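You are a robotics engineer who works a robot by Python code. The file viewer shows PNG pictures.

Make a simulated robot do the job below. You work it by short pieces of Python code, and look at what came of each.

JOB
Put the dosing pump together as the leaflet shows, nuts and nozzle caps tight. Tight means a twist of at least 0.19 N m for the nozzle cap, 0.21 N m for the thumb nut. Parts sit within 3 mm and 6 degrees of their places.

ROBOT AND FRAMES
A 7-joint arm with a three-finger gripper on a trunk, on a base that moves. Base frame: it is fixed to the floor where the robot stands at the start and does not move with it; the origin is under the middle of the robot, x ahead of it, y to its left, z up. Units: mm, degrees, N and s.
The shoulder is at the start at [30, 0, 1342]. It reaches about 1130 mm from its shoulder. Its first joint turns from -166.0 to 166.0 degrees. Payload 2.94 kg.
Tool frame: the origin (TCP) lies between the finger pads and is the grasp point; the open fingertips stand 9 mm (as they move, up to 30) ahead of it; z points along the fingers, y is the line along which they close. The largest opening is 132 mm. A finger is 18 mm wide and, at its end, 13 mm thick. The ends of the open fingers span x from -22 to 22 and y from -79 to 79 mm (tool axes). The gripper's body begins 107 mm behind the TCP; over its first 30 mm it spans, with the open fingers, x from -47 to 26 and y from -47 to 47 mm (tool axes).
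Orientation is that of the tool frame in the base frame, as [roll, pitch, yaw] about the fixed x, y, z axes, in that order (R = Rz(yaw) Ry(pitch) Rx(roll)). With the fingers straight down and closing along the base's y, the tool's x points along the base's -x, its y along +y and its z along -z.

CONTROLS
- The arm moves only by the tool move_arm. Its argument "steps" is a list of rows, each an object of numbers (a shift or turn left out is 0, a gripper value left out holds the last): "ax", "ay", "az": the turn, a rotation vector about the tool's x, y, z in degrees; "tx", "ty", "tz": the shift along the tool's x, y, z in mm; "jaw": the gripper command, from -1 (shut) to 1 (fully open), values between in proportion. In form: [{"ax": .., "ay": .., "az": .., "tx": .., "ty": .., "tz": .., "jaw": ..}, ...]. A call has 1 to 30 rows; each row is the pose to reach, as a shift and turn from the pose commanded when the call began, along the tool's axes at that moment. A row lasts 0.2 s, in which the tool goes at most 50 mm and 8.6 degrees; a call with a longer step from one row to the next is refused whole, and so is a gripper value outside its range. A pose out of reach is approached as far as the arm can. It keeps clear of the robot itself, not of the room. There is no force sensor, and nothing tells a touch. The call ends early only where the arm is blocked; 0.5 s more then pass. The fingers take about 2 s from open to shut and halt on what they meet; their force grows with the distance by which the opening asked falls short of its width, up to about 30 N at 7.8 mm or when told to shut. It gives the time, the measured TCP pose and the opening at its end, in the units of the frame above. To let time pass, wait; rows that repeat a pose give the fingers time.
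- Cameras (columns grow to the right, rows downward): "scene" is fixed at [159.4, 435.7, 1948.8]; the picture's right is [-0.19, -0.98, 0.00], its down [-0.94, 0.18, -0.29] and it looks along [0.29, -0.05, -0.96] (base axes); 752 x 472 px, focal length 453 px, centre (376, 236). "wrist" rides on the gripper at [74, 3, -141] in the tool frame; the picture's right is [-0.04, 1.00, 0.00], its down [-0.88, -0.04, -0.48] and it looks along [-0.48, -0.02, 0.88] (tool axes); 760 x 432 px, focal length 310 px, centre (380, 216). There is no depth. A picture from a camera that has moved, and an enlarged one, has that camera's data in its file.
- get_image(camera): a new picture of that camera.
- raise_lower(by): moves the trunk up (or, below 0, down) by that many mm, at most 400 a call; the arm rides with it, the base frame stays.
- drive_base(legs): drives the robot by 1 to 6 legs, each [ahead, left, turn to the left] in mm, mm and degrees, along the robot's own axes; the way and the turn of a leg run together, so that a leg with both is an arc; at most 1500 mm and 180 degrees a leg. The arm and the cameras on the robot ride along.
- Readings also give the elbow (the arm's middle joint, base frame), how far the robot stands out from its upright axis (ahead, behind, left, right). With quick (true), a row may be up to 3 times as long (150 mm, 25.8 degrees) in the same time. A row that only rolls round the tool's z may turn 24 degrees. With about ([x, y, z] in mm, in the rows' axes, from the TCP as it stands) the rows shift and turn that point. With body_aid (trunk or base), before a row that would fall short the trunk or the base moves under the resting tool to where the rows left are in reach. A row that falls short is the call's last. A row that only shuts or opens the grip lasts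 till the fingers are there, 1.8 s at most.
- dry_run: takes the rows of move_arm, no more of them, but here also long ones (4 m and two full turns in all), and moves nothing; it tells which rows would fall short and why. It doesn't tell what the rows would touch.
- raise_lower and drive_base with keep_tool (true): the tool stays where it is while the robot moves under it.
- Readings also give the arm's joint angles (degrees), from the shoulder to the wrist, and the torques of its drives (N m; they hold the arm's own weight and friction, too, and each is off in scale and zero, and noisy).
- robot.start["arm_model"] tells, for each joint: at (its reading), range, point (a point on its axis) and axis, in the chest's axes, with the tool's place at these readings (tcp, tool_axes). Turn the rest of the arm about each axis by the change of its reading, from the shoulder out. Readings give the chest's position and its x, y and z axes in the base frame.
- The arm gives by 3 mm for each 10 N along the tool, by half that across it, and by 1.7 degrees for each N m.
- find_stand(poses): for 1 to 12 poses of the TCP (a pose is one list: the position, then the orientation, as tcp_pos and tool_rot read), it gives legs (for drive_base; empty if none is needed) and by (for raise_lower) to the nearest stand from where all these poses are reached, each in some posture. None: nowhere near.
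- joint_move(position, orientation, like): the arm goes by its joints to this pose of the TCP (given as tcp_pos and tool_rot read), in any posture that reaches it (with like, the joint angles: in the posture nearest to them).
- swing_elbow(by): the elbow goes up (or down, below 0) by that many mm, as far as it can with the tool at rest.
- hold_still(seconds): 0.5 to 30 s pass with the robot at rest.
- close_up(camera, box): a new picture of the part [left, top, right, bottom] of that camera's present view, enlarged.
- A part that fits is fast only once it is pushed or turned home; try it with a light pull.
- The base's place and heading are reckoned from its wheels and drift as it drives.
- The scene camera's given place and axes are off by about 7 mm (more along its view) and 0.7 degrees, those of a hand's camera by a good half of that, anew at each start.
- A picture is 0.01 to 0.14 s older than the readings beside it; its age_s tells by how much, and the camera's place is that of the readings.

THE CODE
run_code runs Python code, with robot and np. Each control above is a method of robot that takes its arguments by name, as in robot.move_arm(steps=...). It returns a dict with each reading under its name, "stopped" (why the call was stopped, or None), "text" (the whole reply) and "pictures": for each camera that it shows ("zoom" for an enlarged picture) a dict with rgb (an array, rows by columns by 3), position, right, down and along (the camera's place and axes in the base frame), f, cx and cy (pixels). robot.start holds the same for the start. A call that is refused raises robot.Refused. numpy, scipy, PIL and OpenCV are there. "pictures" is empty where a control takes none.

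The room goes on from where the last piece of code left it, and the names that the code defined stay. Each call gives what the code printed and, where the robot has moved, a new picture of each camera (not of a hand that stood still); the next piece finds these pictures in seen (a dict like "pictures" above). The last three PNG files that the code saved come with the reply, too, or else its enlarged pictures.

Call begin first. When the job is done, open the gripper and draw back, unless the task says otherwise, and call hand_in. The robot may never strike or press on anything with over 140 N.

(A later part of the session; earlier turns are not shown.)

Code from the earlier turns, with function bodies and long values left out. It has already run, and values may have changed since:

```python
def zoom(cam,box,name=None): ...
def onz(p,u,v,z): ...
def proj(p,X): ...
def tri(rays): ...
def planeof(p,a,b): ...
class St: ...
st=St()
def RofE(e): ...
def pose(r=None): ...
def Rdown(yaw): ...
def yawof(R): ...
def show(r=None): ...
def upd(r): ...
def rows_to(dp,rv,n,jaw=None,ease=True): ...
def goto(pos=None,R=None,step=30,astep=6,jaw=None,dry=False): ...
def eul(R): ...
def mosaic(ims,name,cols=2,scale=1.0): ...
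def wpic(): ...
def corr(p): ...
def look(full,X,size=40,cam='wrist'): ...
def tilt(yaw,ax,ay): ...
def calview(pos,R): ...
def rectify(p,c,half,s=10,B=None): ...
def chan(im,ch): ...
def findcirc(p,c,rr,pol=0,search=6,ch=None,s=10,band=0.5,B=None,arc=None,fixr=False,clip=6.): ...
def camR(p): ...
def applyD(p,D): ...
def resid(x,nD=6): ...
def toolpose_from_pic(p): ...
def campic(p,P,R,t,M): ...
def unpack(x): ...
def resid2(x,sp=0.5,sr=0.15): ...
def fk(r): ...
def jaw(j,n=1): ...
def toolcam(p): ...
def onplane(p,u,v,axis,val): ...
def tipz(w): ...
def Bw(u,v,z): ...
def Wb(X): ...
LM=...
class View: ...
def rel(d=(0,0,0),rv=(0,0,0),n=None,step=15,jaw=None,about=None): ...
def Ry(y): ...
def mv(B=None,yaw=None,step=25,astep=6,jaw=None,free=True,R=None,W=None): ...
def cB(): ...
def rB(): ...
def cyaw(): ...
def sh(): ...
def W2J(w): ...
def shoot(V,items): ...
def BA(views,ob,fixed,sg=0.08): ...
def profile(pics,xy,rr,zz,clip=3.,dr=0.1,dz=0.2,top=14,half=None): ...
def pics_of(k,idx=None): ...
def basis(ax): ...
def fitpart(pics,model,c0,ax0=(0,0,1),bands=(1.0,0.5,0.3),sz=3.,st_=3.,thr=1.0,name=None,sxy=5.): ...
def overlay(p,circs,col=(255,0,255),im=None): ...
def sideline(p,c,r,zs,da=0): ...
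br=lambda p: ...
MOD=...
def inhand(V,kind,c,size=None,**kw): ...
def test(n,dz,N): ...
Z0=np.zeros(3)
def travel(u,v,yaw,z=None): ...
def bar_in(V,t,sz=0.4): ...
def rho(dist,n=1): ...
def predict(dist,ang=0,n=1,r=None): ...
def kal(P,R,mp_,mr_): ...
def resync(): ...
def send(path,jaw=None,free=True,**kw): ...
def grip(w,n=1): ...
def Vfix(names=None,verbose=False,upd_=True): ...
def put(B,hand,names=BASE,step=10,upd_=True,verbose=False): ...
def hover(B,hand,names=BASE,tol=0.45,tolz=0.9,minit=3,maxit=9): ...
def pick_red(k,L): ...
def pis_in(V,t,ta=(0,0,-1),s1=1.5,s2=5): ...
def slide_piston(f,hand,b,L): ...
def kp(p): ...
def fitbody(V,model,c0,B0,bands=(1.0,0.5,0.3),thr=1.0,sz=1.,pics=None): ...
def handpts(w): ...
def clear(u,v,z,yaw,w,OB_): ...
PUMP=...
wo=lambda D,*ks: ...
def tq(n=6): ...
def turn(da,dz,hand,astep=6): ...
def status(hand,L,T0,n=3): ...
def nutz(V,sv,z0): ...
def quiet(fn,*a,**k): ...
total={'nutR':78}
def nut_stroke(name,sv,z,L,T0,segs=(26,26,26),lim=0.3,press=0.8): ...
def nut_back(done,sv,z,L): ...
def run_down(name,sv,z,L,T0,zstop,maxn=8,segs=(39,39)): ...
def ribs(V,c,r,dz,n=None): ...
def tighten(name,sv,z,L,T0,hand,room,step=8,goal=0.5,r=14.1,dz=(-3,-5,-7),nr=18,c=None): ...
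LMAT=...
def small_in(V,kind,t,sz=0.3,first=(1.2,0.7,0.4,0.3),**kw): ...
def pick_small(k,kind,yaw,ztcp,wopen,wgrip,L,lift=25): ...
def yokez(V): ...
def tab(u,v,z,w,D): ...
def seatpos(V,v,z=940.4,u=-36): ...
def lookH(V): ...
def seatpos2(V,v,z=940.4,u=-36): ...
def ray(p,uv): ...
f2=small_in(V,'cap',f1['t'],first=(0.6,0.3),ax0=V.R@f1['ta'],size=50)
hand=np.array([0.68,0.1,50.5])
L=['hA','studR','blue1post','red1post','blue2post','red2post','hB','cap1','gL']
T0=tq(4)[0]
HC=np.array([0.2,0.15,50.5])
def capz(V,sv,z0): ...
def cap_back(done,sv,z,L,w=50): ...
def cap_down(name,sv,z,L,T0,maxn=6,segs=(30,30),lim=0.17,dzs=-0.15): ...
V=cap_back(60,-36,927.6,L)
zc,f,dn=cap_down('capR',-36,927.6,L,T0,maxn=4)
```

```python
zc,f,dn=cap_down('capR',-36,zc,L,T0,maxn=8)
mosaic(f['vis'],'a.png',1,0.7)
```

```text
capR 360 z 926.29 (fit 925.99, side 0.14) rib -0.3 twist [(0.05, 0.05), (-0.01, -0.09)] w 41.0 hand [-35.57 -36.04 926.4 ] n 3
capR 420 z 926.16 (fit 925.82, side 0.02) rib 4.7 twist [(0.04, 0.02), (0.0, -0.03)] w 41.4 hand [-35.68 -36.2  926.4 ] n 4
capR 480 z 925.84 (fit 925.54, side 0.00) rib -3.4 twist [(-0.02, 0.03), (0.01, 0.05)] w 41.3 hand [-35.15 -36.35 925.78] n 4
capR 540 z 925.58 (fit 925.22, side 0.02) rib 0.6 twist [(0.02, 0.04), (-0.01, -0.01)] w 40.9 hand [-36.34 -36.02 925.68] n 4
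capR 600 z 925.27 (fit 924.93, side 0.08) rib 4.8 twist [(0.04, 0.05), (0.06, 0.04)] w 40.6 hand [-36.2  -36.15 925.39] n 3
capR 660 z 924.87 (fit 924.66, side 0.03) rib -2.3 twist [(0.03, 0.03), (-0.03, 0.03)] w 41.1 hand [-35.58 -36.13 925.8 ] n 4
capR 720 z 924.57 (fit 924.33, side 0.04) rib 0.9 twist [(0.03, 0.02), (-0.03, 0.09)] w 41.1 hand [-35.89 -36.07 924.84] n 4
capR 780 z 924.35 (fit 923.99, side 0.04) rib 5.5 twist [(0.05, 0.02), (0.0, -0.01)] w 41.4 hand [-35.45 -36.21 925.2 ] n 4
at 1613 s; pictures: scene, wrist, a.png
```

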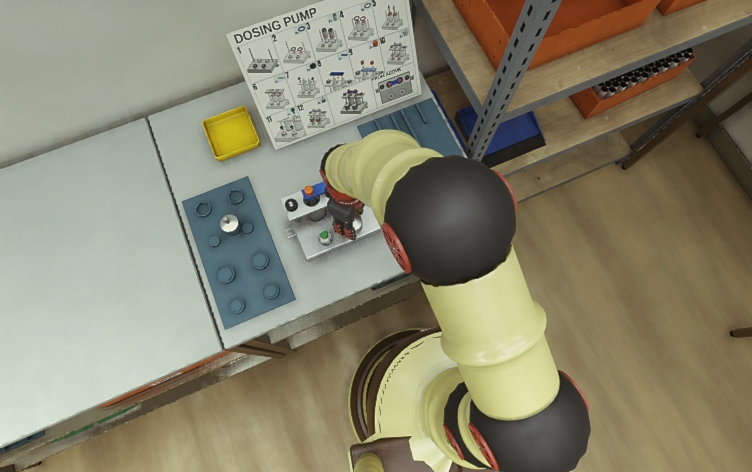

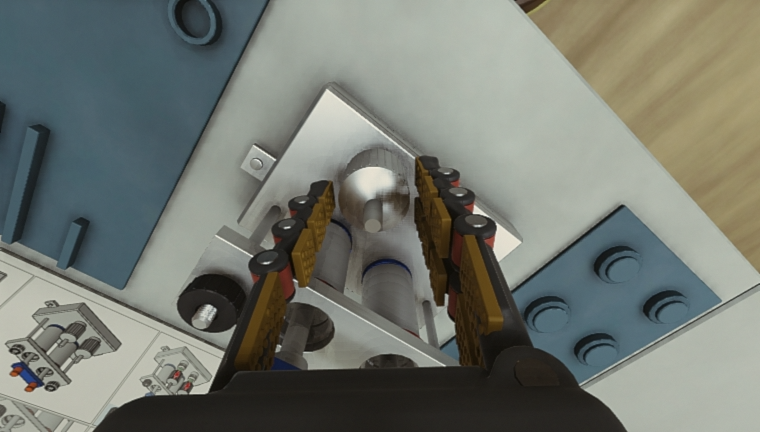

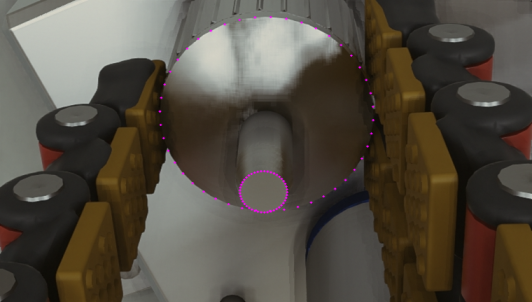

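```python
zc,f,dn=cap_down('capR',-36,zc,L,T0,maxn=8,lim=0.14)
mosaic(f['vis'],'a.png',1,0.7)
```

```text
capR 840 z 924.09 (fit 923.77, side 0.04) rib -2.5 twist [(0.12, -0.03), (-0.12, -0.04)] w 41.2 hand [-35.86 -36.13 924.53] n 4
capR 900 z 923.47 (fit 923.18, side 0.18) rib 0.9 twist [(-0.03, 0.04), (0.03, 0.01)] w 40.8 hand [-36.16 -35.9  923.39] n 3
capR 960 z 923.52 (fit 923.06, side 0.03) rib 5.9 twist [(-0.08, 0.05), (0.04, 0.08)] w 40.7 hand [-36.   -36.09 922.98] n 4
capR 1020 z 923.17 (fit 922.86, side 0.04) rib -2.2 twist [(0.05, 0.07), (0.02, 0.04)] w 41.1 hand [-36.09 -36.12 923.77] n 4
capR 1080 z 922.89 (fit 922.57, side 0.01) rib -5.1 twist [(0.03, 0.02), (0.35, 0.35)] w 40.7 hand [-36.99 -35.58 923.61] n 4
torque rise
at 1659 s; pictures: scene, wrist, a.png
```

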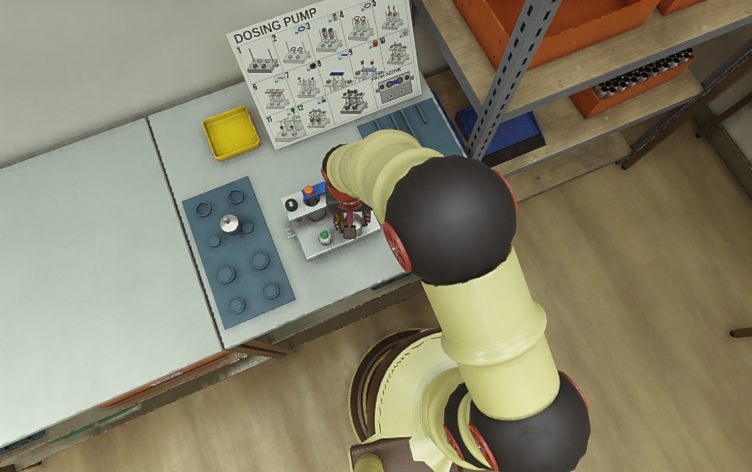

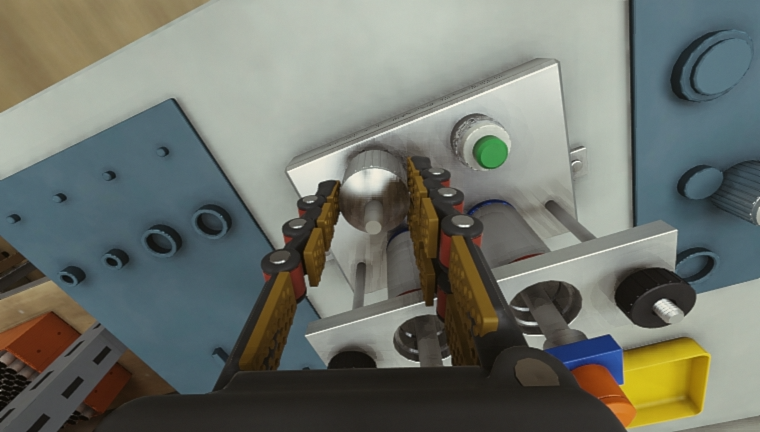

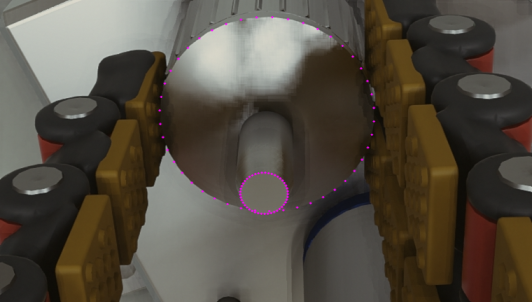

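```python
V=cap_back(35,-36,zc,L); print(cyaw(),V.X)
T0c=tq(4)[0]; print(T0c,T0)
V=Vfix(L,upd_=False); print('rib free',ribs(V,Bw(-36,-36,zc+36),21.2,(-8,-12,-16,-20),30)[0])
grip(30); print(tq(2)[0]-T0c)
dn,h=tighten('capR',-36,zc,L,T0c,HC,room=24,step=3,goal=0.42,r=21.2,dz=(-8,-12,-16,-20),nr=30,c=Bw(-36,-36,zc+36))
V=Vfix(L,upd_=False); print('rib',ribs(V,Bw(-36,-36,zc+36),21.2,(-8,-12,-16,-20),30)[0], tq(4)[0]-T0c)
```

```text
15.085753756534928 [-36.03 -35.62 922.41]
[ -0.69 -28.66 -19.52 -12.22  -0.1    0.07  -0.22] [ -0.92 -29.19 -20.79 -13.48  -0.15   0.13  -0.21]
rib free -1.8645156296191492
[-1.58 -0.1  -0.23  0.62  0.39  0.14 -0.01]
capR 1083 twist 0.32 then 0.36 lag 0.5 part turned 2.6 (3 of 3) hand [-36.5  -36.25 921.9 ] w 40.8 [-1.87 -0.44 -0.15]
capR 1086 twist 0.31 then 0.38 lag 0.7 part turned 2.4 (5 of 6) hand [-36.84 -36.29 922.13] w 40.8 [-1.58 -0.61 -0.3 ]
capR 1089 twist 0.20 then 0.39 lag 0.8 part turned 2.9 (8 of 9) hand [-36.9  -36.2  922.17] w 40.8 [-0.47 -1.28 -0.11]
capR 1092 twist 0.41 then 0.39 lag 1.0 part turned 0.6 (9 of 12) hand [-37.58 -36.11 922.13] w 40.8 [-0.15  1.   -0.85]
capR 1095 twist 0.53 then 0.52 lag 0.6 part turned 0.3 (9 of 15) hand [-37.94 -35.95 921.99] w 40.8 [-0.93  0.72 -2.25]
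rib 1.0717753198813014 [-1.18  0.97 -1.19 -3.53  1.02 -2.25  0.49]
at 1673 s; pictures: scene, wrist, a.png
```

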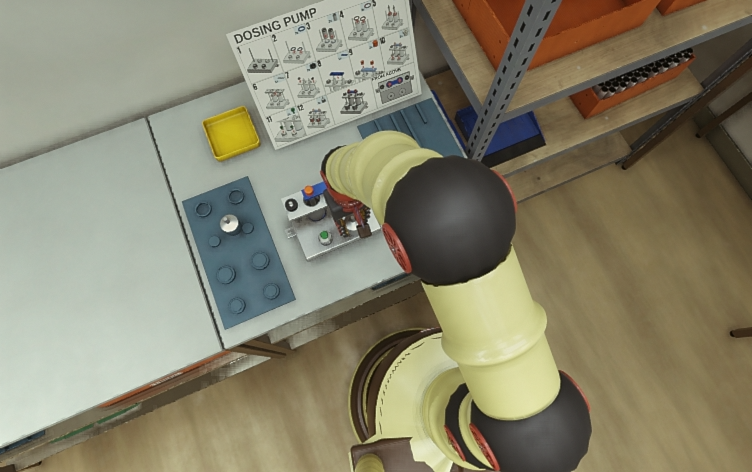

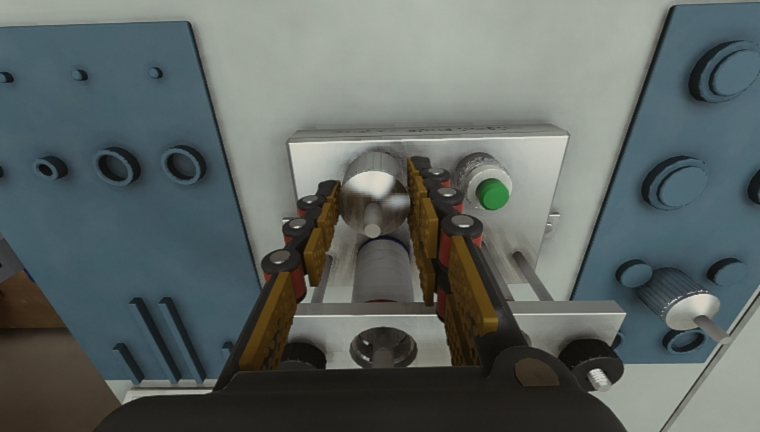

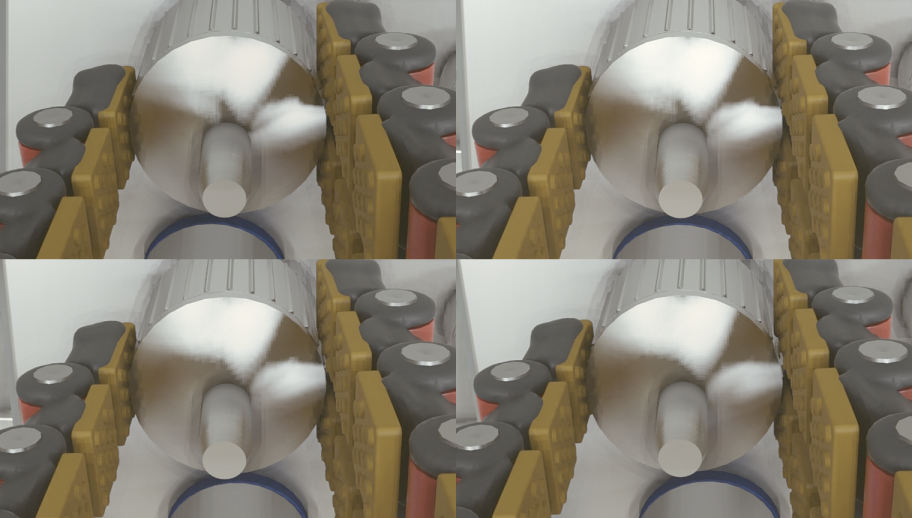

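```python
rb=lambda V,sv,z:round(float(ribs(V,Bw(-36,sv,z+36),21.2,(-8,-12,-16,-20),30)[0]),1)
grip(50); V=Vfix(L,upd_=False); print('rib',rb(V,-36,zc),'hand',Wb(V.P+V.R@HC),cyaw())
mv(cB()+[0,0,25],step=6); V=Vfix(L); f=capz(V,-36,zc); print('rib',rb(V,-36,zc),f['z'],f['zf'],f['side'])
f=inhand(V,'cap',Bw(-36,-36,f['zf']+65.3),bands=(0.6,0.3),sz=0.5,thr=0.5,size=50)
mosaic(f['vis'],'a.png',1,1)
```

```text
rib 1.0 hand [-35.64 -35.19 921.  ] 0.08575375653489914
rib 1.0 922.6262285873113 922.3994067900278 0.03530167560771644
cap B [-35.87 -35.97 987.67] tilt [0.04 0.01] | tool [-0.85 -1.43  8.8 ] tilt [-0.18  0.1 ] inl [0.91, 0.46, 0.78] sd [0.13 0.03 0.26 0.09 0.08]
at 1676 s; pictures: scene, wrist, a.png
```

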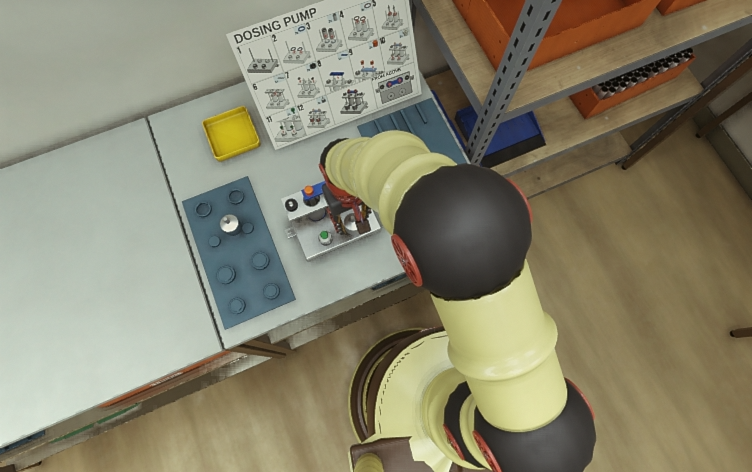

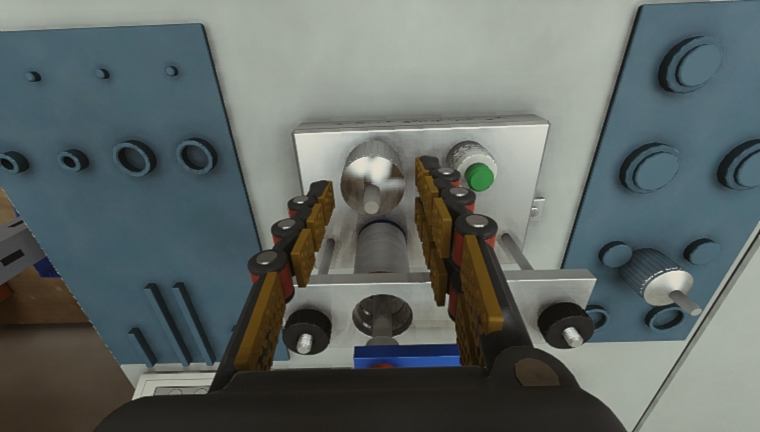

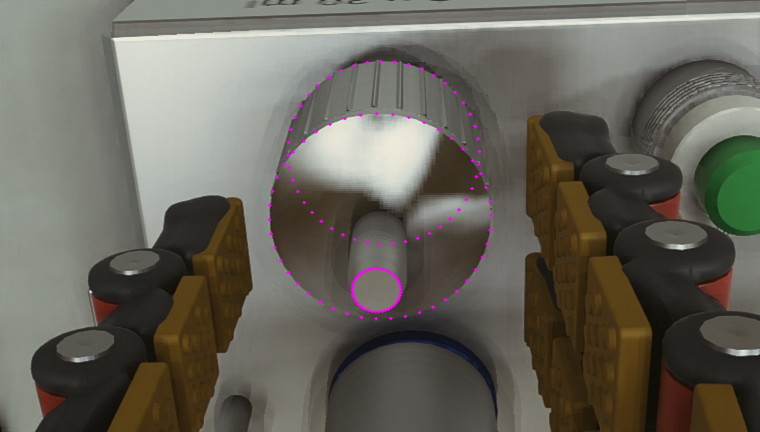

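```python
LM['tipR']=dict(c=Bw(-35.95,-36,987.75),r=4.0,pol=0,ch=None,s=0.1,band=0.3); del LM['gR']
mv((-36,-36,1060),step=12); mv((-60,-36,1065),step=15); mv((-60,225,1065),step=25); grip(54)
c=Wb(LM['cap1']['c']); Lm=['blue1post','red1post','blue2post','red2post','tipR']
print(clear(c[0],c[1],938,0,54,{**wo(LMAT,'cap1','cap1t'),**PUMP}))
mv((c[0],c[1],1060),step=25)
V=put((c[0],c[1],1015),Z0,['cap1']+Lm,step=15); print(V.used)
V=put((c[0],c[1],970),Z0,['cap1']+Lm,step=12); print(V.used)
V=hover((c[0],c[1],937.5),Z0,['cap1']+Lm,tol=0.45,tolz=0.7,minit=3); print(V.used)
f0=inhand(V,'cap',Bw(*c),bands=(0.5,0.3),sz=0.3,thr=0.5,size=50)
if np.hypot(*f0['t'][:2])<0.8:
    grip(32); sh(); V=Vfix(Lm,upd_=False); t=V.R.T@(Bw(*c)-V.P); t[1]=0.3; f1=small_in(V,'cap',t,first=(1.0,0.6,0.3),size=50)
    mv(cB()+[0,0,25],step=5); V=Vfix(Lm); f2=small_in(V,'cap',f1['t'],first=(0.6,0.3),ax0=V.R@f1['ta'],size=50); del LM['cap1']
    mosaic(f0['vis']+f1['vis']+f2['vis'],'a.png',2,0.7)
```

```text
(13.9, 'd1')
at [  91.24  231.96 1014.11] err [ 0.98  0.01 -0.89] e [ 0.35  0.01 -0.32] tilt [-0.03 -0.09] n 1 w 54.0 tq [-0.43, -42.87, -24.39, -16.21, 0.01, -0.1, -0.25]
['cap1']
at [ 91.28 231.29 969.68] err [ 1.01 -0.65 -0.32] e [ 0.49 -0.31 -0.16] tilt [-0.03 -0.12] n 1 w 54.0 tq [-0.55, -43.52, -24.46, -15.87, -0.04, -0.07, -0.28]
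['cap1']
at [ 90.96 232.09 944.01] err [0.69 0.14 0.51] e [0.39 0.07 0.27] tilt [ 0.03 -0.08] n 1 w 54.0 tq [-0.5, -44.17, -23.79, -15.22, -0.01, -0.04, -0.25]
at [ 90.13 232.24 940.59] err [-0.13  0.3   0.09] e [0.16 0.21 0.21] tilt [-0.   -0.09] n 1 w 54.0 tq [-0.92, -43.24, -23.99, -15.51, -0.09, -0.09, -0.25]
at [ 90.42 232.3  937.66] err [0.15 0.35 0.16] e [0.18 0.33 0.22] tilt [-0.07 -0.1 ] n 1 w 54.0 tq [-1.03, -44.24, -24.28, -15.12, -0.18, -0.05, -0.2]
['cap1']
cap B [ 90.61 231.93 951.8 ] tilt [-0.02 -0.01] | tool [ -0.17  -0.39 -14.15] tilt [ 0.09 -0.11] inl [0.93, 0.79, 0.23] sd [0.11 0.03 0.18 0.1  0.07]
cmd [ 90.2  231.88 937.4 ] 0.2 read-cmd [0.28 0.43 0.6 ] rot [-0.05  0.08  0.03] w 40.8 J7 27.4 tq [-1.5, -43.36, -24.63, -15.3, -0.04, -0.04, -0.14]
cap B [ 90.95 232.48 952.07] tilt [-0.02  0.09] | tool [ -0.13   0.03 -14.33] tilt [ 0.12 -0.01] inl [0.91, 0.79, 0.33] sd [0.1  0.03 0.17 0.09 0.07]
cap B [ 92.9  234.08 976.09] tilt [-0.05  0.11] | tool [ -0.21   0.04 -14.22] tilt [ 0.12 -0.02] inl [0.94, 0.76, 0.68] sd [0.09 0.03 0.16 0.08 0.06]
at 1690 s; pictures: scene, wrist, a.png
```

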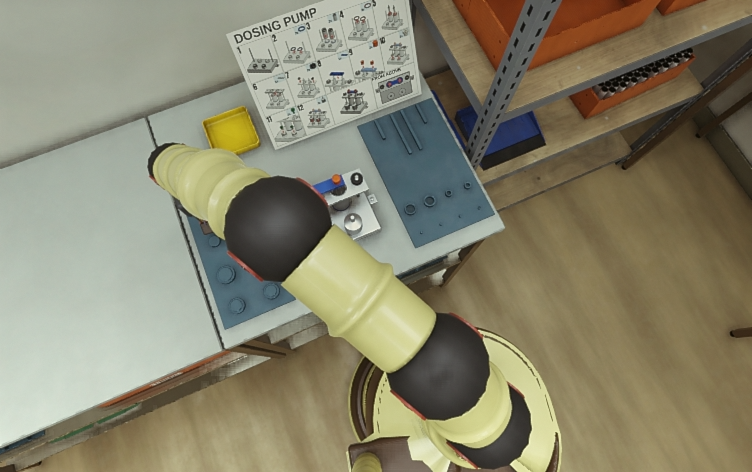

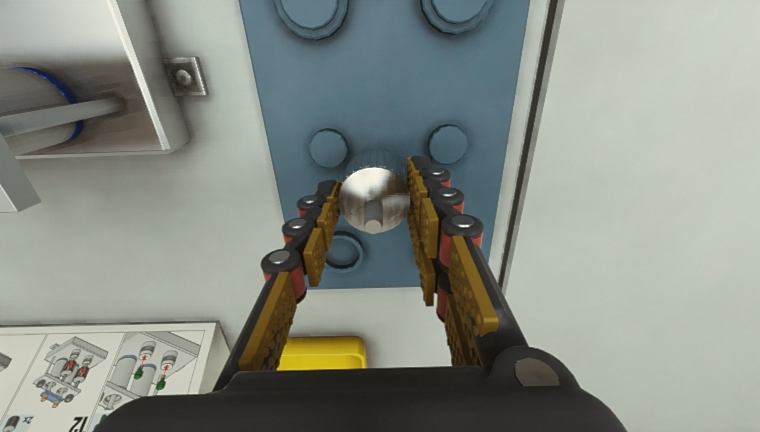

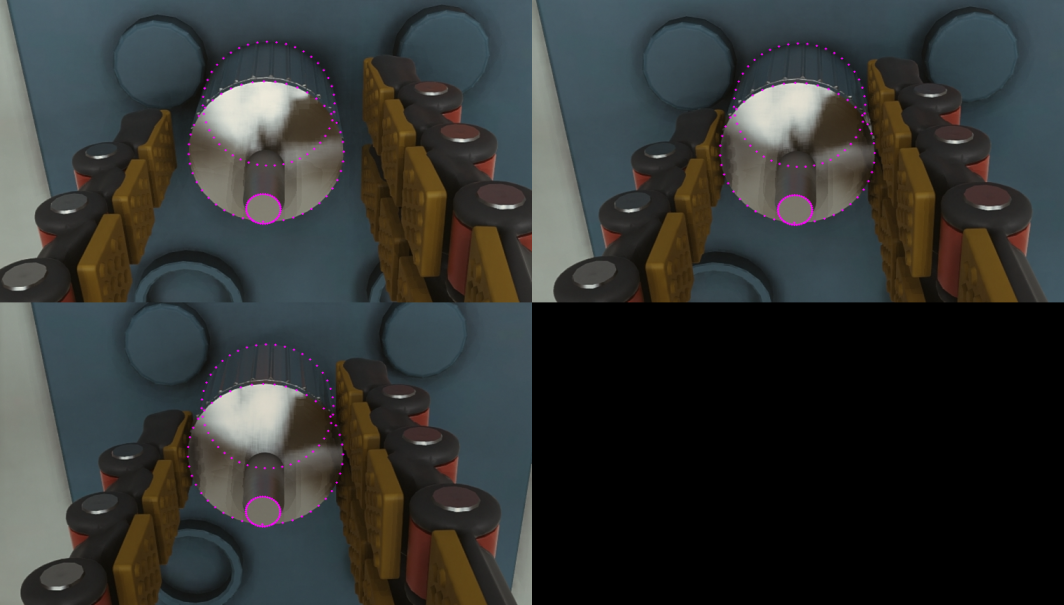

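```python
hand=np.array([-0.3,0.05,51.0])
capR=dict(capR=(-36,-36,21.7,922,958.8),capRc=(-36,-36,13,958,963),capRt=(-36,-36,5,957,988))
D={**wo(PUMP,'portL','seatL','gL'),**capR}
print([(y,)+clear(-36,36,972,y,50,D) for y in range(-20,41,10)])
mv((90,232,1060),step=15); mv((-70,225,1060),step=25); mv((-70,36,1060),step=25); mv((-60,36,1050),40)
L=['tipR','hA','hB','studR','studL','blue1post','red1post','blue2post','red2post']
V=put((-36,36,985),hand,L,step=10,verbose=True)
V=put((-36,36,962),hand,L,step=8,verbose=True); f3=small_in(V,'cap',f2['t'],first=(0.6,0.3),size=50)
V=hover((-36,36,945),hand,L,tol=0.5,tolz=0.9,minit=3); print(V.used)
mosaic([br(V.z(Bw(-36,36,955),100))],'a.png',1,1)
```

```text
[(-20, 5.8, 'capR'), (-10, 5.1, 'capR'), (0, 5.5, 'capR'), (10, 5.1, 'capR'), (20, 5.8, 'capR'), (30, 9.5, 'capR'), (40, 6.3, 'plate')]
  miss hA None
  miss hB None
  miss red1post (np.float64(15.78), np.float64(0.34), np.float64(0.33))
  fix ['tipR', 'studR', 'studL', 'blue1post', 'blue2post', 'red2post'] e [ 0.01 -0.27  0.04 -0.01  0.04 -0.05] maxres 2.5
at [-34.83  35.47 985.06] err [ 1.17 -0.53  0.06] e [ 0.65 -0.32  0.03] tilt [-0.17  0.19] n 6 w 40.8 tq [-1.42, -29.63, -20.42, -14.82, -0.18, 0.05, -0.13]
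  miss hA None
  miss hB None
  miss red1post (np.float64(15.68), np.float64(0.33), np.float64(0.37))
  fix ['tipR', 'studR', 'studL', 'blue1post', 'blue2post', 'red2post'] e [-0.05 -0.69 -0.97 -0.05  0.03 -0.06] maxres 2.5
at [-36.12  36.88 963.02] err [-0.12  0.88  1.02] e [-0.08  0.55  0.65] tilt [-0.09  0.16] n 6 w 40.8 tq [-0.23, -29.22, -20.97, -14.14, -0.07, 0.2, -0.22]
cap B [ -36.01   36.67 1028.07] tilt [ 0.07 -0.23] | tool [ -0.28   0.03 -14.05] tilt [ 0.06 -0.04] inl [0.93, 0.36, 0.7] sd [0.09 0.1  0.23 0.09 0.09]
at [-35.42  36.17 951.87] err [0.58 0.17 0.87] e [0.41 0.16 0.68] tilt [-0.11  0.18] n 6 w 40.8 tq [-0.97, -29.63, -20.59, -13.39, -0.04, -0.02, -0.29]
at [-35.96  36.47 948.78] err [0.04 0.47 0.78] e [0.26 0.45 1.03] tilt [-0.1   0.19] n 6 w 40.8 tq [-0.24, -29.69, -20.55, -13.3, -0.13, 0.03, -0.23]
at [-36.48  36.05 944.68] err [-0.48  0.05 -0.32] e [-0.24  0.3   0.36] tilt [-0.1   0.18] n 6 w 40.8 tq [-0.64, -30.46, -21.2, -12.91, -0.02, 0.18, -0.29]
['tipR', 'studR', 'studL', 'blue1post', 'blue2post', 'red2post']
at 1702 s; pictures: scene, wrist, a.png
```

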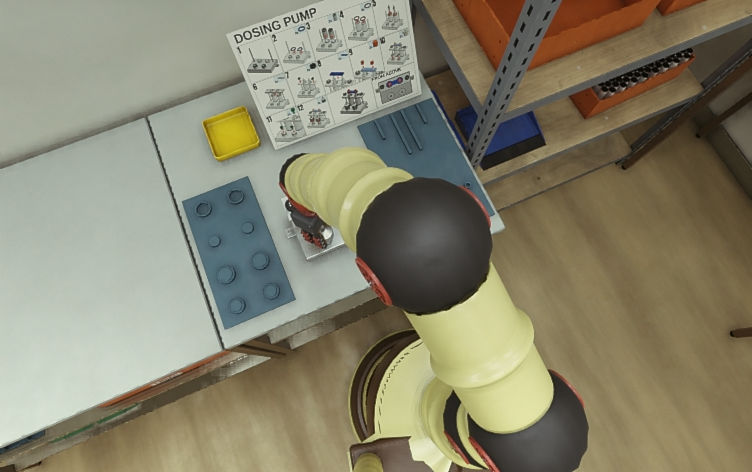

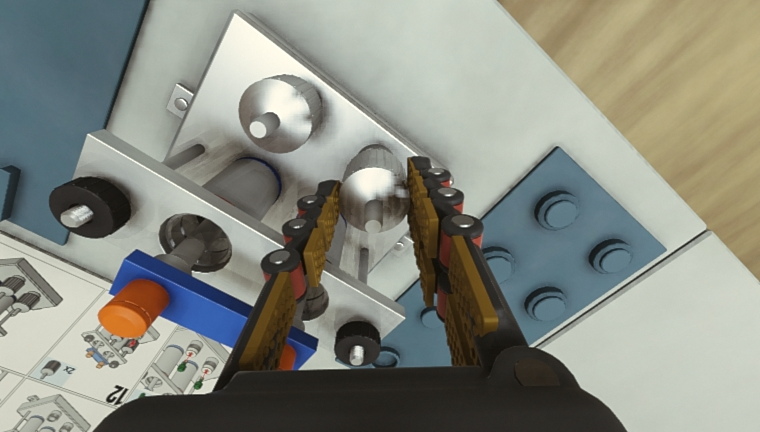

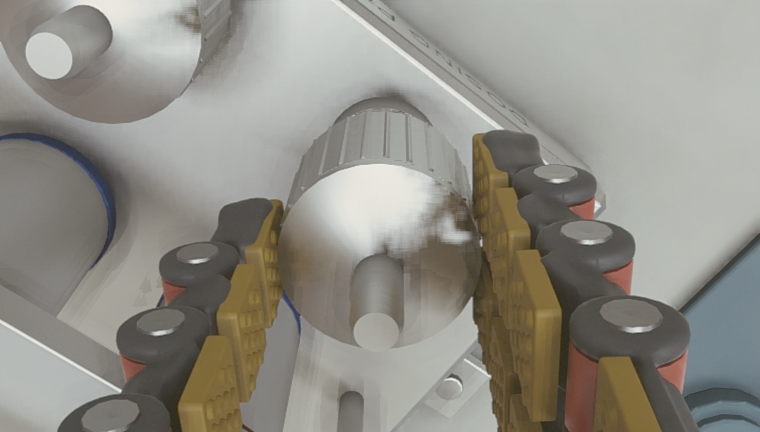

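```python
T0=tq(4)[0]
V=hover((-36,36,935),hand,L,tol=0.4,tolz=0.9,minit=3); print(V.used, tq(1)[0]-T0)
for z in (932,929.5,927.2,926):
    V=put((-36,36,z),hand,L,upd_=False); dT=tq(2)[0]-T0; print(z,'dT',dT)
    if V.err[2]>1.8 or dT[1]>2: break
f3=small_in(V,'cap',f2['t'],first=(0.8,0.5,0.3),size=50)
if V.X[2]<928.6:
    for i in range(3):
        r=turn(-20,-0.1,hand); print('J7 dT',np.array(r['joint torques'])[6]-T0[6]); V=status(hand,L,T0,n=2)
    V=put((-36,36,928),hand,L,upd_=False); print(tq(2)[0]-T0)
    V=put((-36,36,930),hand,L,upd_=False); print(tq(2)[0]-T0)
    V=put((-36,36,927.3),hand,L,upd_=False); print(tq(2)[0]-T0)
mosaic([br(V.z(Bw(-36,20,950),130))],'a.png',1,1)
```

```text
at [-36.23  36.35 941.42] err [-0.23  0.35  0.42] e [-0.35  0.44  0.55] tilt [-0.08  0.2 ] n 4 w 40.8 tq [-1.22, -29.19, -20.29, -13.56, -0.06, 0.01, -0.16]
at [-35.94  35.65 937.61] err [ 0.06 -0.35 -0.39] e [-0.12 -0.04  0.01] tilt [-0.16  0.2 ] n 5 w 40.8 tq [-0.67, -31.05, -20.76, -13.12, -0.19, 0.08, -0.18]
at [-36.89  36.13 934.59] err [-0.89  0.13 -0.41] e [-0.79  0.08 -0.33] tilt [-0.12  0.18] n 5 w 40.8 tq [-0.73, -29.8, -21.17, -13.55, 0.0, 0.19, -0.28]
at [-36.39  35.32 934.89] err [-0.39 -0.68 -0.11] e [-0.91 -0.5  -0.34] tilt [-0.11  0.19] n 5 w 40.8 tq [-0.39, -30.25, -21.16, -13.63, -0.11, 0.16, -0.19]
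at [-35.76  35.68 934.95] err [ 0.24 -0.32 -0.05] e [-0.5  -0.65 -0.29] tilt [-0.09  0.21] n 4 w 40.8 tq [-1.02, -29.85, -21.28, -13.27, -0.09, 0.08, -0.29]
['tipR', 'studR', 'blue1post', 'blue2post'] [ 0.06 -0.18  0.3   0.28 -0.04  0.02  0.05]
at [-36.24  36.54 932.52] err [-0.24  0.54  0.52] e [-0.3  -0.39 -0.18] tilt [-0.11  0.2 ] n 5 w 40.8 tq [-1.23, -31.09, -20.96, -13.27, -0.14, 0.0, -0.23]
932 dT [-0.06 -0.18  0.24  0.58 -0.02 -0.02 -0.01]
at [-36.28  36.19 929.93] err [-0.28  0.19  0.43] e [-0.18 -0.23 -0.11] tilt [0.14 0.27] n 4 w 40.8 tq [-0.31, -29.19, -20.35, -12.62, -0.05, 0.01, -0.24]
929.5 dT [-0.06 -0.61  0.8   1.7   0.03  0.23 -0.02]
at [-35.78  36.28 928.43] err [0.22 0.28 1.23] e [-0.11 -0.14 -0.06] tilt [-0.21  0.19] n 5 w 40.8 tq [-0.1, -28.94, -19.61, -12.64, -0.29, 0.08, -0.23]
927.2 dT [ 1.06  0.32  1.4   1.76 -0.31  0.19  0.01]
at [-35.78  36.29 928.43] err [0.22 0.29 2.43] e [-0.08 -0.1  -0.05] tilt [-0.14  0.23] n 5 w 40.8 tq [0.86, -27.32, -18.13, -11.48, -0.43, 0.33, -0.26]
926 dT [ 1.15  1.71  2.41  2.46 -0.44  0.28  0.02]
cap B [-36.    35.95 993.38] tilt [-0.03 -0.08] | tool [  0.04   0.23 -13.94] tilt [0.03 0.22] inl [0.92, 0.36, 0.75] sd [0.09 0.1  0.23 0.09 0.09]
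J7 dT -0.0024999999999999745
part [-35.74  36.2  928.43] -cmd [0.18 0.09 2.48] yaw 20.2 (cmd 19.6) n 5 w 40.8 dT [-0.03  3.    2.75  1.61  0.04 -0.38  0.04]
J7 dT 0.07750000000000001
part [-35.64  36.11 928.27] -cmd [0.28 0.01 2.43] yaw 0.3 (cmd -0.4) n 4 w 40.8 dT [ 1.2   2.95  3.52  2.75 -0.34  0.04  0.02]
J7 dT -0.0625
part [-35.62  36.04 928.17] -cmd [ 0.29 -0.06  2.43] yaw -20.0 (cmd -20.4) n 4 w 40.8 dT [-2.2   1.78  2.16  2.24  0.86 -0.08  0.01]
at [-35.61  36.02 928.17] err [0.39 0.02 0.17] e [-0. -0. -0.] tilt [0.12 0.14] n 4 w 40.8 tq [-1.5, -31.43, -21.22, -12.82, 0.29, 0.25, -0.21]
[-0.68 -1.49 -0.48  0.37  0.18  0.1  -0.07]
at [-35.62  36.01 928.18] err [ 0.38  0.01 -1.82] e [-0. -0. -0.] tilt [0.12 0.16] n 4 w 40.8 tq [-1.15, -35.05, -23.89, -14.7, 0.06, 0.32, -0.25]
[-0.43 -5.29 -3.72 -1.38  0.14  0.14 -0.03]
at [-35.62  36.02 928.18] err [0.38 0.02 0.88] e [-0. -0. -0.] tilt [0.12 0.16] n 4 w 40.8 tq [-1.48, -29.18, -20.91, -13.82, 0.05, -0.31, -0.25]
[-0.62  1.29  1.49  1.42  0.21 -0.42 -0.07]
at 1724 s; pictures: scene, wrist, a.png
```

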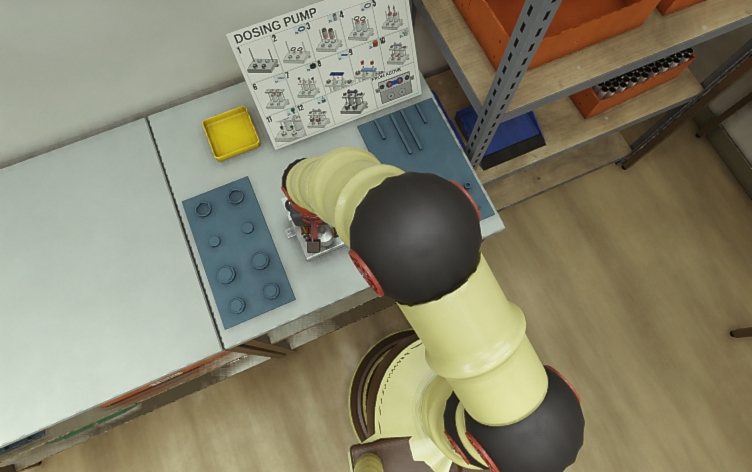

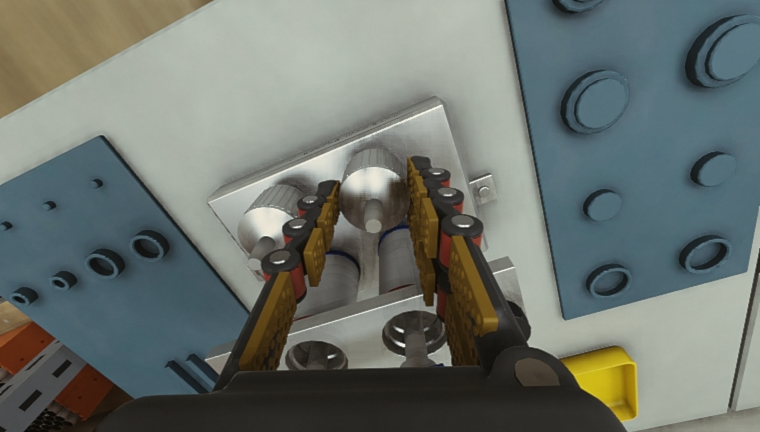

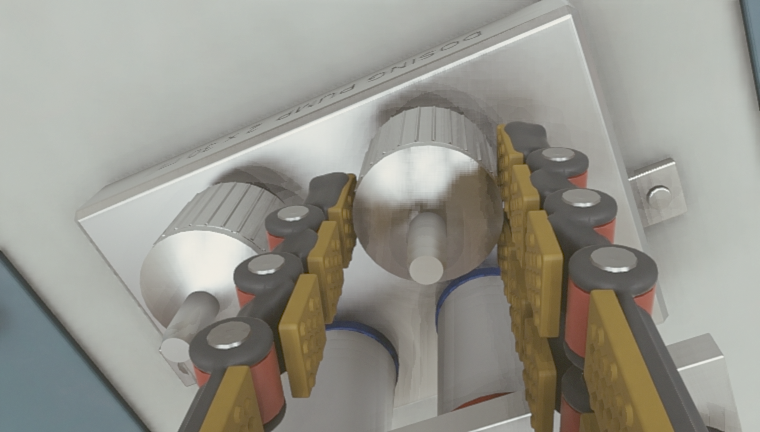

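```python
HC=np.array([0.2,0.15,52.5]); total['capL']=60
V=Vfix(L,upd_=False); f=capz(V,36,927.8); print(f['z'],f['zf'],f['side'],f['inl'])
V=cap_back(60,36,927.8,L); print(cyaw(),V.X)
zl,f,dn=cap_down('capL',36,927.8,L,T0,maxn=8,lim=0.15)
mosaic(f['vis'],'a.png',1,0.7)
```

```text
927.6804275928373 927.5260447775624 0.08986498759691801 [1.0, 0.57]
39.881010120454846 [-35.64  35.66 927.58]
capL 120 z 927.27 (fit 927.19, side 0.12) rib 1.5 twist [(0.05, 0.07), (0.04, 0.04)] w 40.7 hand [-35.87  36.14 927.98] n 4
capL 180 z 927.05 (fit 926.87, side 0.04) rib 5.7 twist [(-0.06, 0.08), (-0.0, 0.04)] w 41.0 hand [-35.7   36.02 926.25] n 4
capL 240 z 926.84 (fit 926.59, side 0.09) rib -2.9 twist [(0.09, 0.06), (0.06, 0.05)] w 41.3 hand [-36.29  36.37 927.73] n 5
capL 300 z 926.58 (fit 926.30, side 0.07) rib 1.3 twist [(-0.01, 0.04), (0.03, 0.01)] w 40.8 hand [-36.09  36.43 926.42] n 5
capL 360 z 926.22 (fit 926.00, side 0.08) rib 5.2 twist [(0.06, 0.01), (0.05, 0.05)] w 40.8 hand [-36.49  36.5  926.48] n 4
capL 420 z 925.92 (fit 925.64, side 0.10) rib -2.9 twist [(0.02, 0.03), (-0.0, -0.05)] w 40.8 hand [-35.58  36.02 924.93] n 4
capL 480 z 925.63 (fit 925.34, side 0.11) rib 1.6 twist [(-0.06, 0.07), (0.04, -0.0)] w 40.8 hand [-36.11  36.42 926.13] n 4
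capL 540 z 925.22 (fit 925.09, side 0.05) rib 5.7 twist [(0.02, 0.06), (0.05, -0.02)] w 40.8 hand [-36.33  36.49 924.98] n 4
at 1814 s; pictures: scene, wrist, a.png
```

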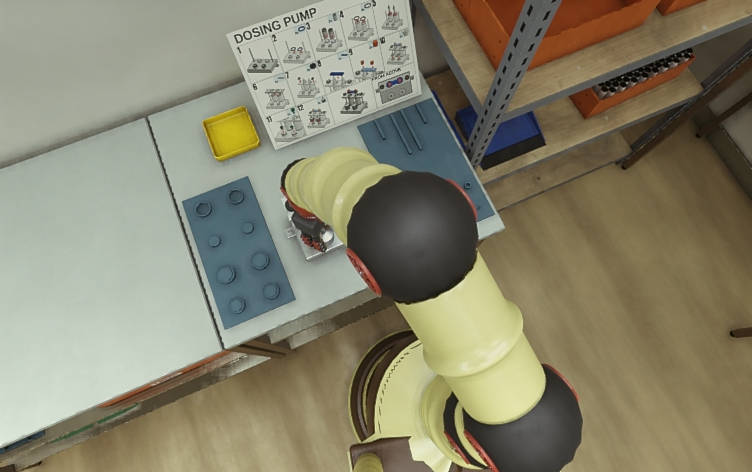

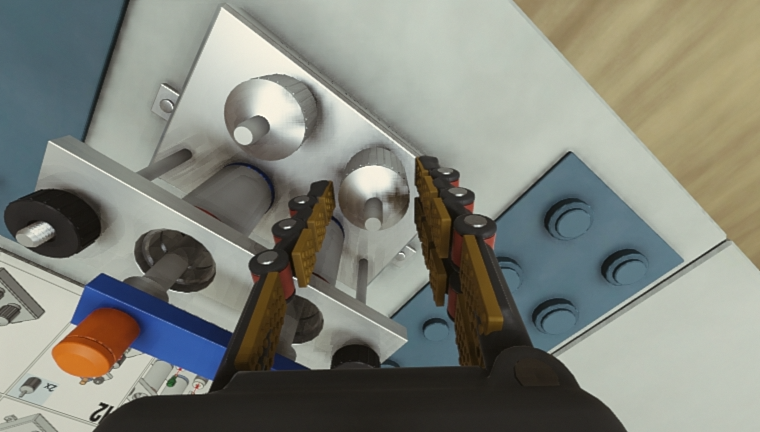

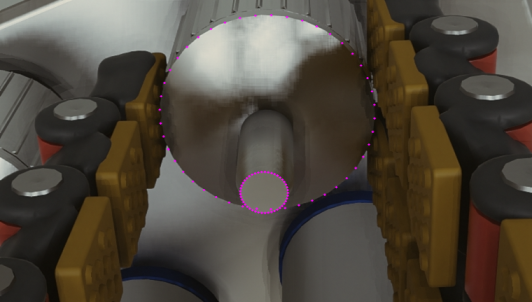

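```python
zl,f,dn=cap_down('capL',36,zl,L,T0,maxn=7,lim=0.16)
if dn==0: zl,f,dn=cap_down('capL',36,zl,L,T0,maxn=4,lim=0.16,segs=(15,15,15,15),dzs=-0.07)
print(dn,cyaw())
mosaic(f['vis'],'a.png',1,0.7)
```

```text
capL 600 z 924.97 (fit 924.80, side 0.08) rib -2.0 twist [(0.06, -0.03), (0.07, -0.02)] w 40.8 hand [-34.78  35.71 924.86] n 4
capL 660 z 924.70 (fit 924.48, side 0.10) rib 1.6 twist [(0.01, 0.05), (0.02, -0.08)] w 40.9 hand [-36.03  36.27 924.94] n 4
capL 720 z 924.42 (fit 923.80, side 0.10) rib -5.6 twist [(0.06, -0.02), (0.02, 0.07)] w 40.5 hand [-35.76  35.99 924.67] n 3
capL 780 z 924.02 (fit 923.55, side 0.09) rib -1.9 twist [(0.02, 0.01), (0.03, 0.03)] w 41.1 hand [-35.14  35.53 924.21] n 3
capL 840 z 923.77 (fit 923.59, side 0.08) rib 1.6 twist [(0.07, 0.09), (-0.01, -0.02)] w 40.7 hand [-35.54  36.03 924.15] n 4
capL 900 z 923.38 (fit 923.28, side 0.12) rib 5.7 twist [(0.03, 0.03), (0.09, 0.02)] w 40.8 hand [-35.38  36.17 923.63] n 4
capL 960 z 923.37 (fit 922.37, side 0.14) rib -1.6 twist [(0.04, -0.03), (0.02, 0.01)] w 40.8 hand [-34.87  35.42 921.93] n 3
capL 1020 z 923.03 (fit 922.23, side 0.15) rib 2.9 twist [(0.09, 0.05), (0.03, 0.02), (-0.0, 0.0), (0.07, -0.02)] w 40.7 hand [-35.36  35.57 923.9 ] n 3
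capL 1065 z 922.82 (fit 922.57, side 0.08) rib -2.2 twist [(0.08, 0.07), (0.03, 0.01), (0.25, 0.23)] w 40.6 hand [-35.1   36.17 922.33] n 6
torque rise
45 -5.14514846053811
at 1910 s; pictures: scene, wrist, a.png
```

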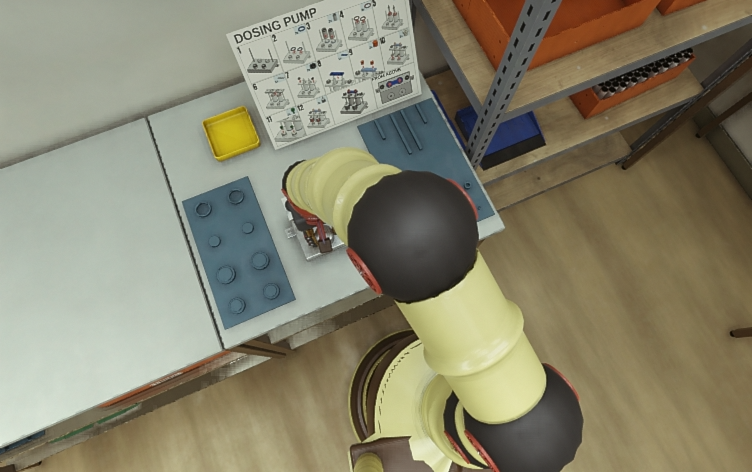

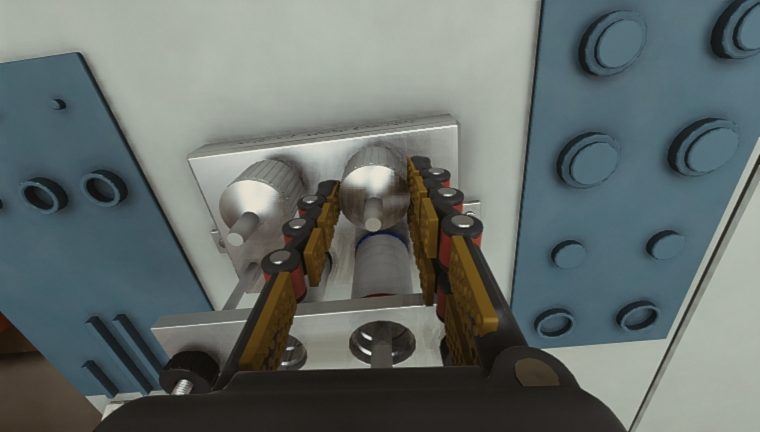

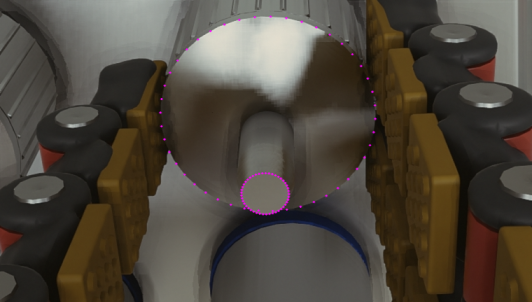

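```python
V=cap_back(35,36,zl,L); print(cyaw(),V.X)
T0c=tq(4)[0]; print(T0c,T0)
V=Vfix(L,upd_=False); print('rib free',rb(V,36,zl))
grip(30); print(tq(2)[0]-T0c)
dn,h=tighten('capL',36,zl,L,T0c,HC,room=45,step=3,goal=0.45,r=21.2,dz=(-8,-12,-16,-20),nr=30,c=Bw(-36,36,zl+36))
V=Vfix(L,upd_=False); print('rib',rb(V,36,zl), tq(4)[0]-T0c)
```

```text
29.939150997343035 [-36.18  35.77 923.32]
[ -0.88 -29.33 -19.8  -12.34  -0.1    0.08  -0.2 ] [ -0.97 -29.8  -21.08 -13.82  -0.11   0.1   -0.21]
rib free 0.9
[ 0.61 -0.23 -0.33  0.11 -0.15 -0.08 -0.04]
capL 1068 twist 0.12 then 0.23 lag 0.4 part turned 2.5 (2 of 3) hand [-36.46  36.17 923.61] w 40.9 [ 0.85  1.   -0.8 ]
capL 1071 twist 0.30 then 0.23 lag 0.3 part turned 3.3 (6 of 6) hand [-36.48  36.19 923.61] w 40.9 [ 0.41  0.13 -1.03]
capL 1074 twist 0.38 then 0.30 lag 0.4 part turned 2.7 (8 of 9) hand [-36.46  36.2  923.59] w 40.9 [ 0.89 -0.01 -0.99]
capL 1077 twist 0.40 then 0.41 lag 0.5 part turned 2.8 (11 of 12) hand [-36.37  36.28 923.57] w 40.7 [ 0.7  -0.03 -0.95]
capL 1080 twist 0.27 then 0.45 lag 0.6 part turned 3.0 (14 of 15) hand [-36.34  36.32 923.56] w 40.2 [ 0.39 -0.33 -0.94]
capL 1083 twist 0.38 then 0.46 lag 0.9 part turned 2.2 (16 of 18) hand [-36.04  36.38 923.53] w 40.8 [ 0.77  1.72 -1.03]
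capL 1086 twist 0.47 then 0.48 lag 0.8 part turned 0.2 (17 of 21) hand [-35.55  36.17 923.38] w 40.8 [ 1.   -0.1  -0.87]
rib -3.7 [ 0.77  0.22 -0.58 -1.43  0.26 -0.84  0.55]
at 1926 s; pictures: scene, wrist, a.png
```

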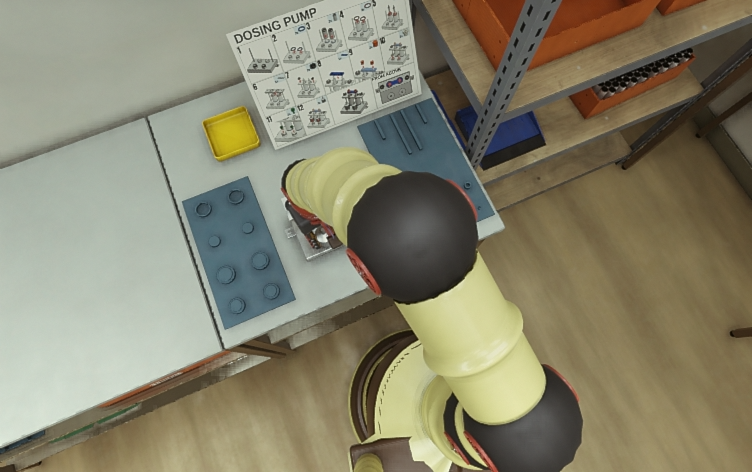

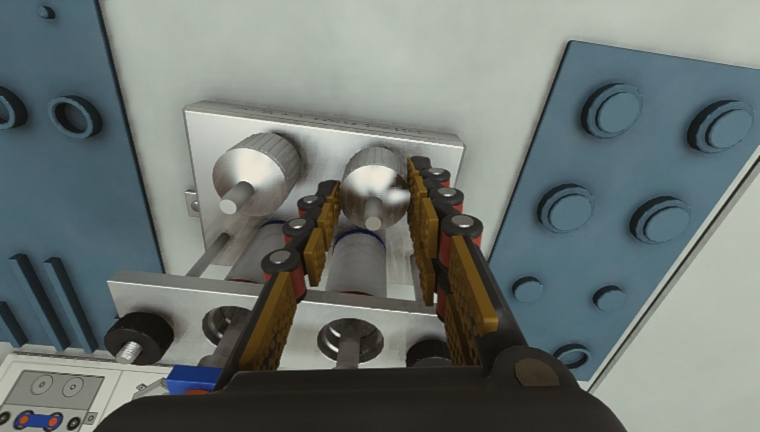

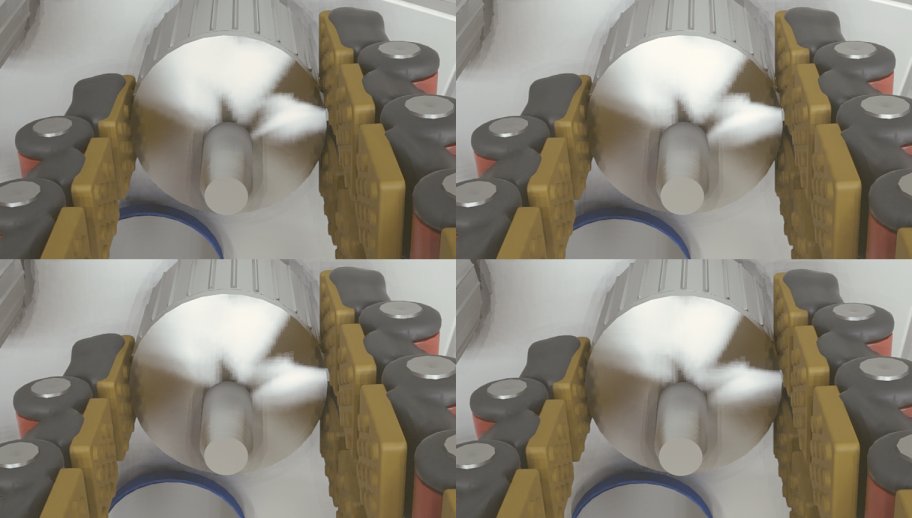

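```python
grip(50); V=Vfix(L,upd_=False); print('ribL',rb(V,36,zl),'hand',Wb(V.P+V.R@HC),cyaw())
robot.hold_still(seconds=2); V=Vfix(L,upd_=False); print('ribL',rb(V,36,zl))
mv(cB()+[0,0,30],step=6); V=Vfix(L); f=capz(V,36,zl); print('ribL',rb(V,36,zl),f['z'],f['zf'],f['side'],'ribR',rb(V,-36,922.5))
fa=inhand(V,'cap',Bw(-36,36,987.8),bands=(0.6,0.3),sz=0.5,thr=0.5,size=50)
fb=inhand(V,'cap',Bw(-36,-36,987.8),bands=(0.6,0.3),sz=0.5,thr=0.5,size=50)
mosaic(fa['vis']+fb['vis'],'a.png',2,0.8)
```

```text
ribL -3.5 hand [-34.8   36.   922.45] 8.939150997343006
ribL -3.7
ribL -3.8 922.5867639052708 922.5810014549957 0.026714967889259436 ribR -1.6
cap B [-35.9   36.04 987.68] tilt [0.01 0.03] | tool [-0.82 -0.67 15.8 ] tilt [-0.12  0.02] inl [0.91, 0.41, 0.72] sd [0.14 0.05 0.29 0.09 0.09]
cap B [-35.88 -36.07 987.57] tilt [ 0.09 -0.  ] | tool [ 10.11 -71.95  15.88] tilt [-0.19 -0.02] inl [1.0, 0.44, 0.72] sd [0.16 0.09 0.3  0.1  0.1 ]
at 1931 s; pictures: scene, wrist, a.png
```

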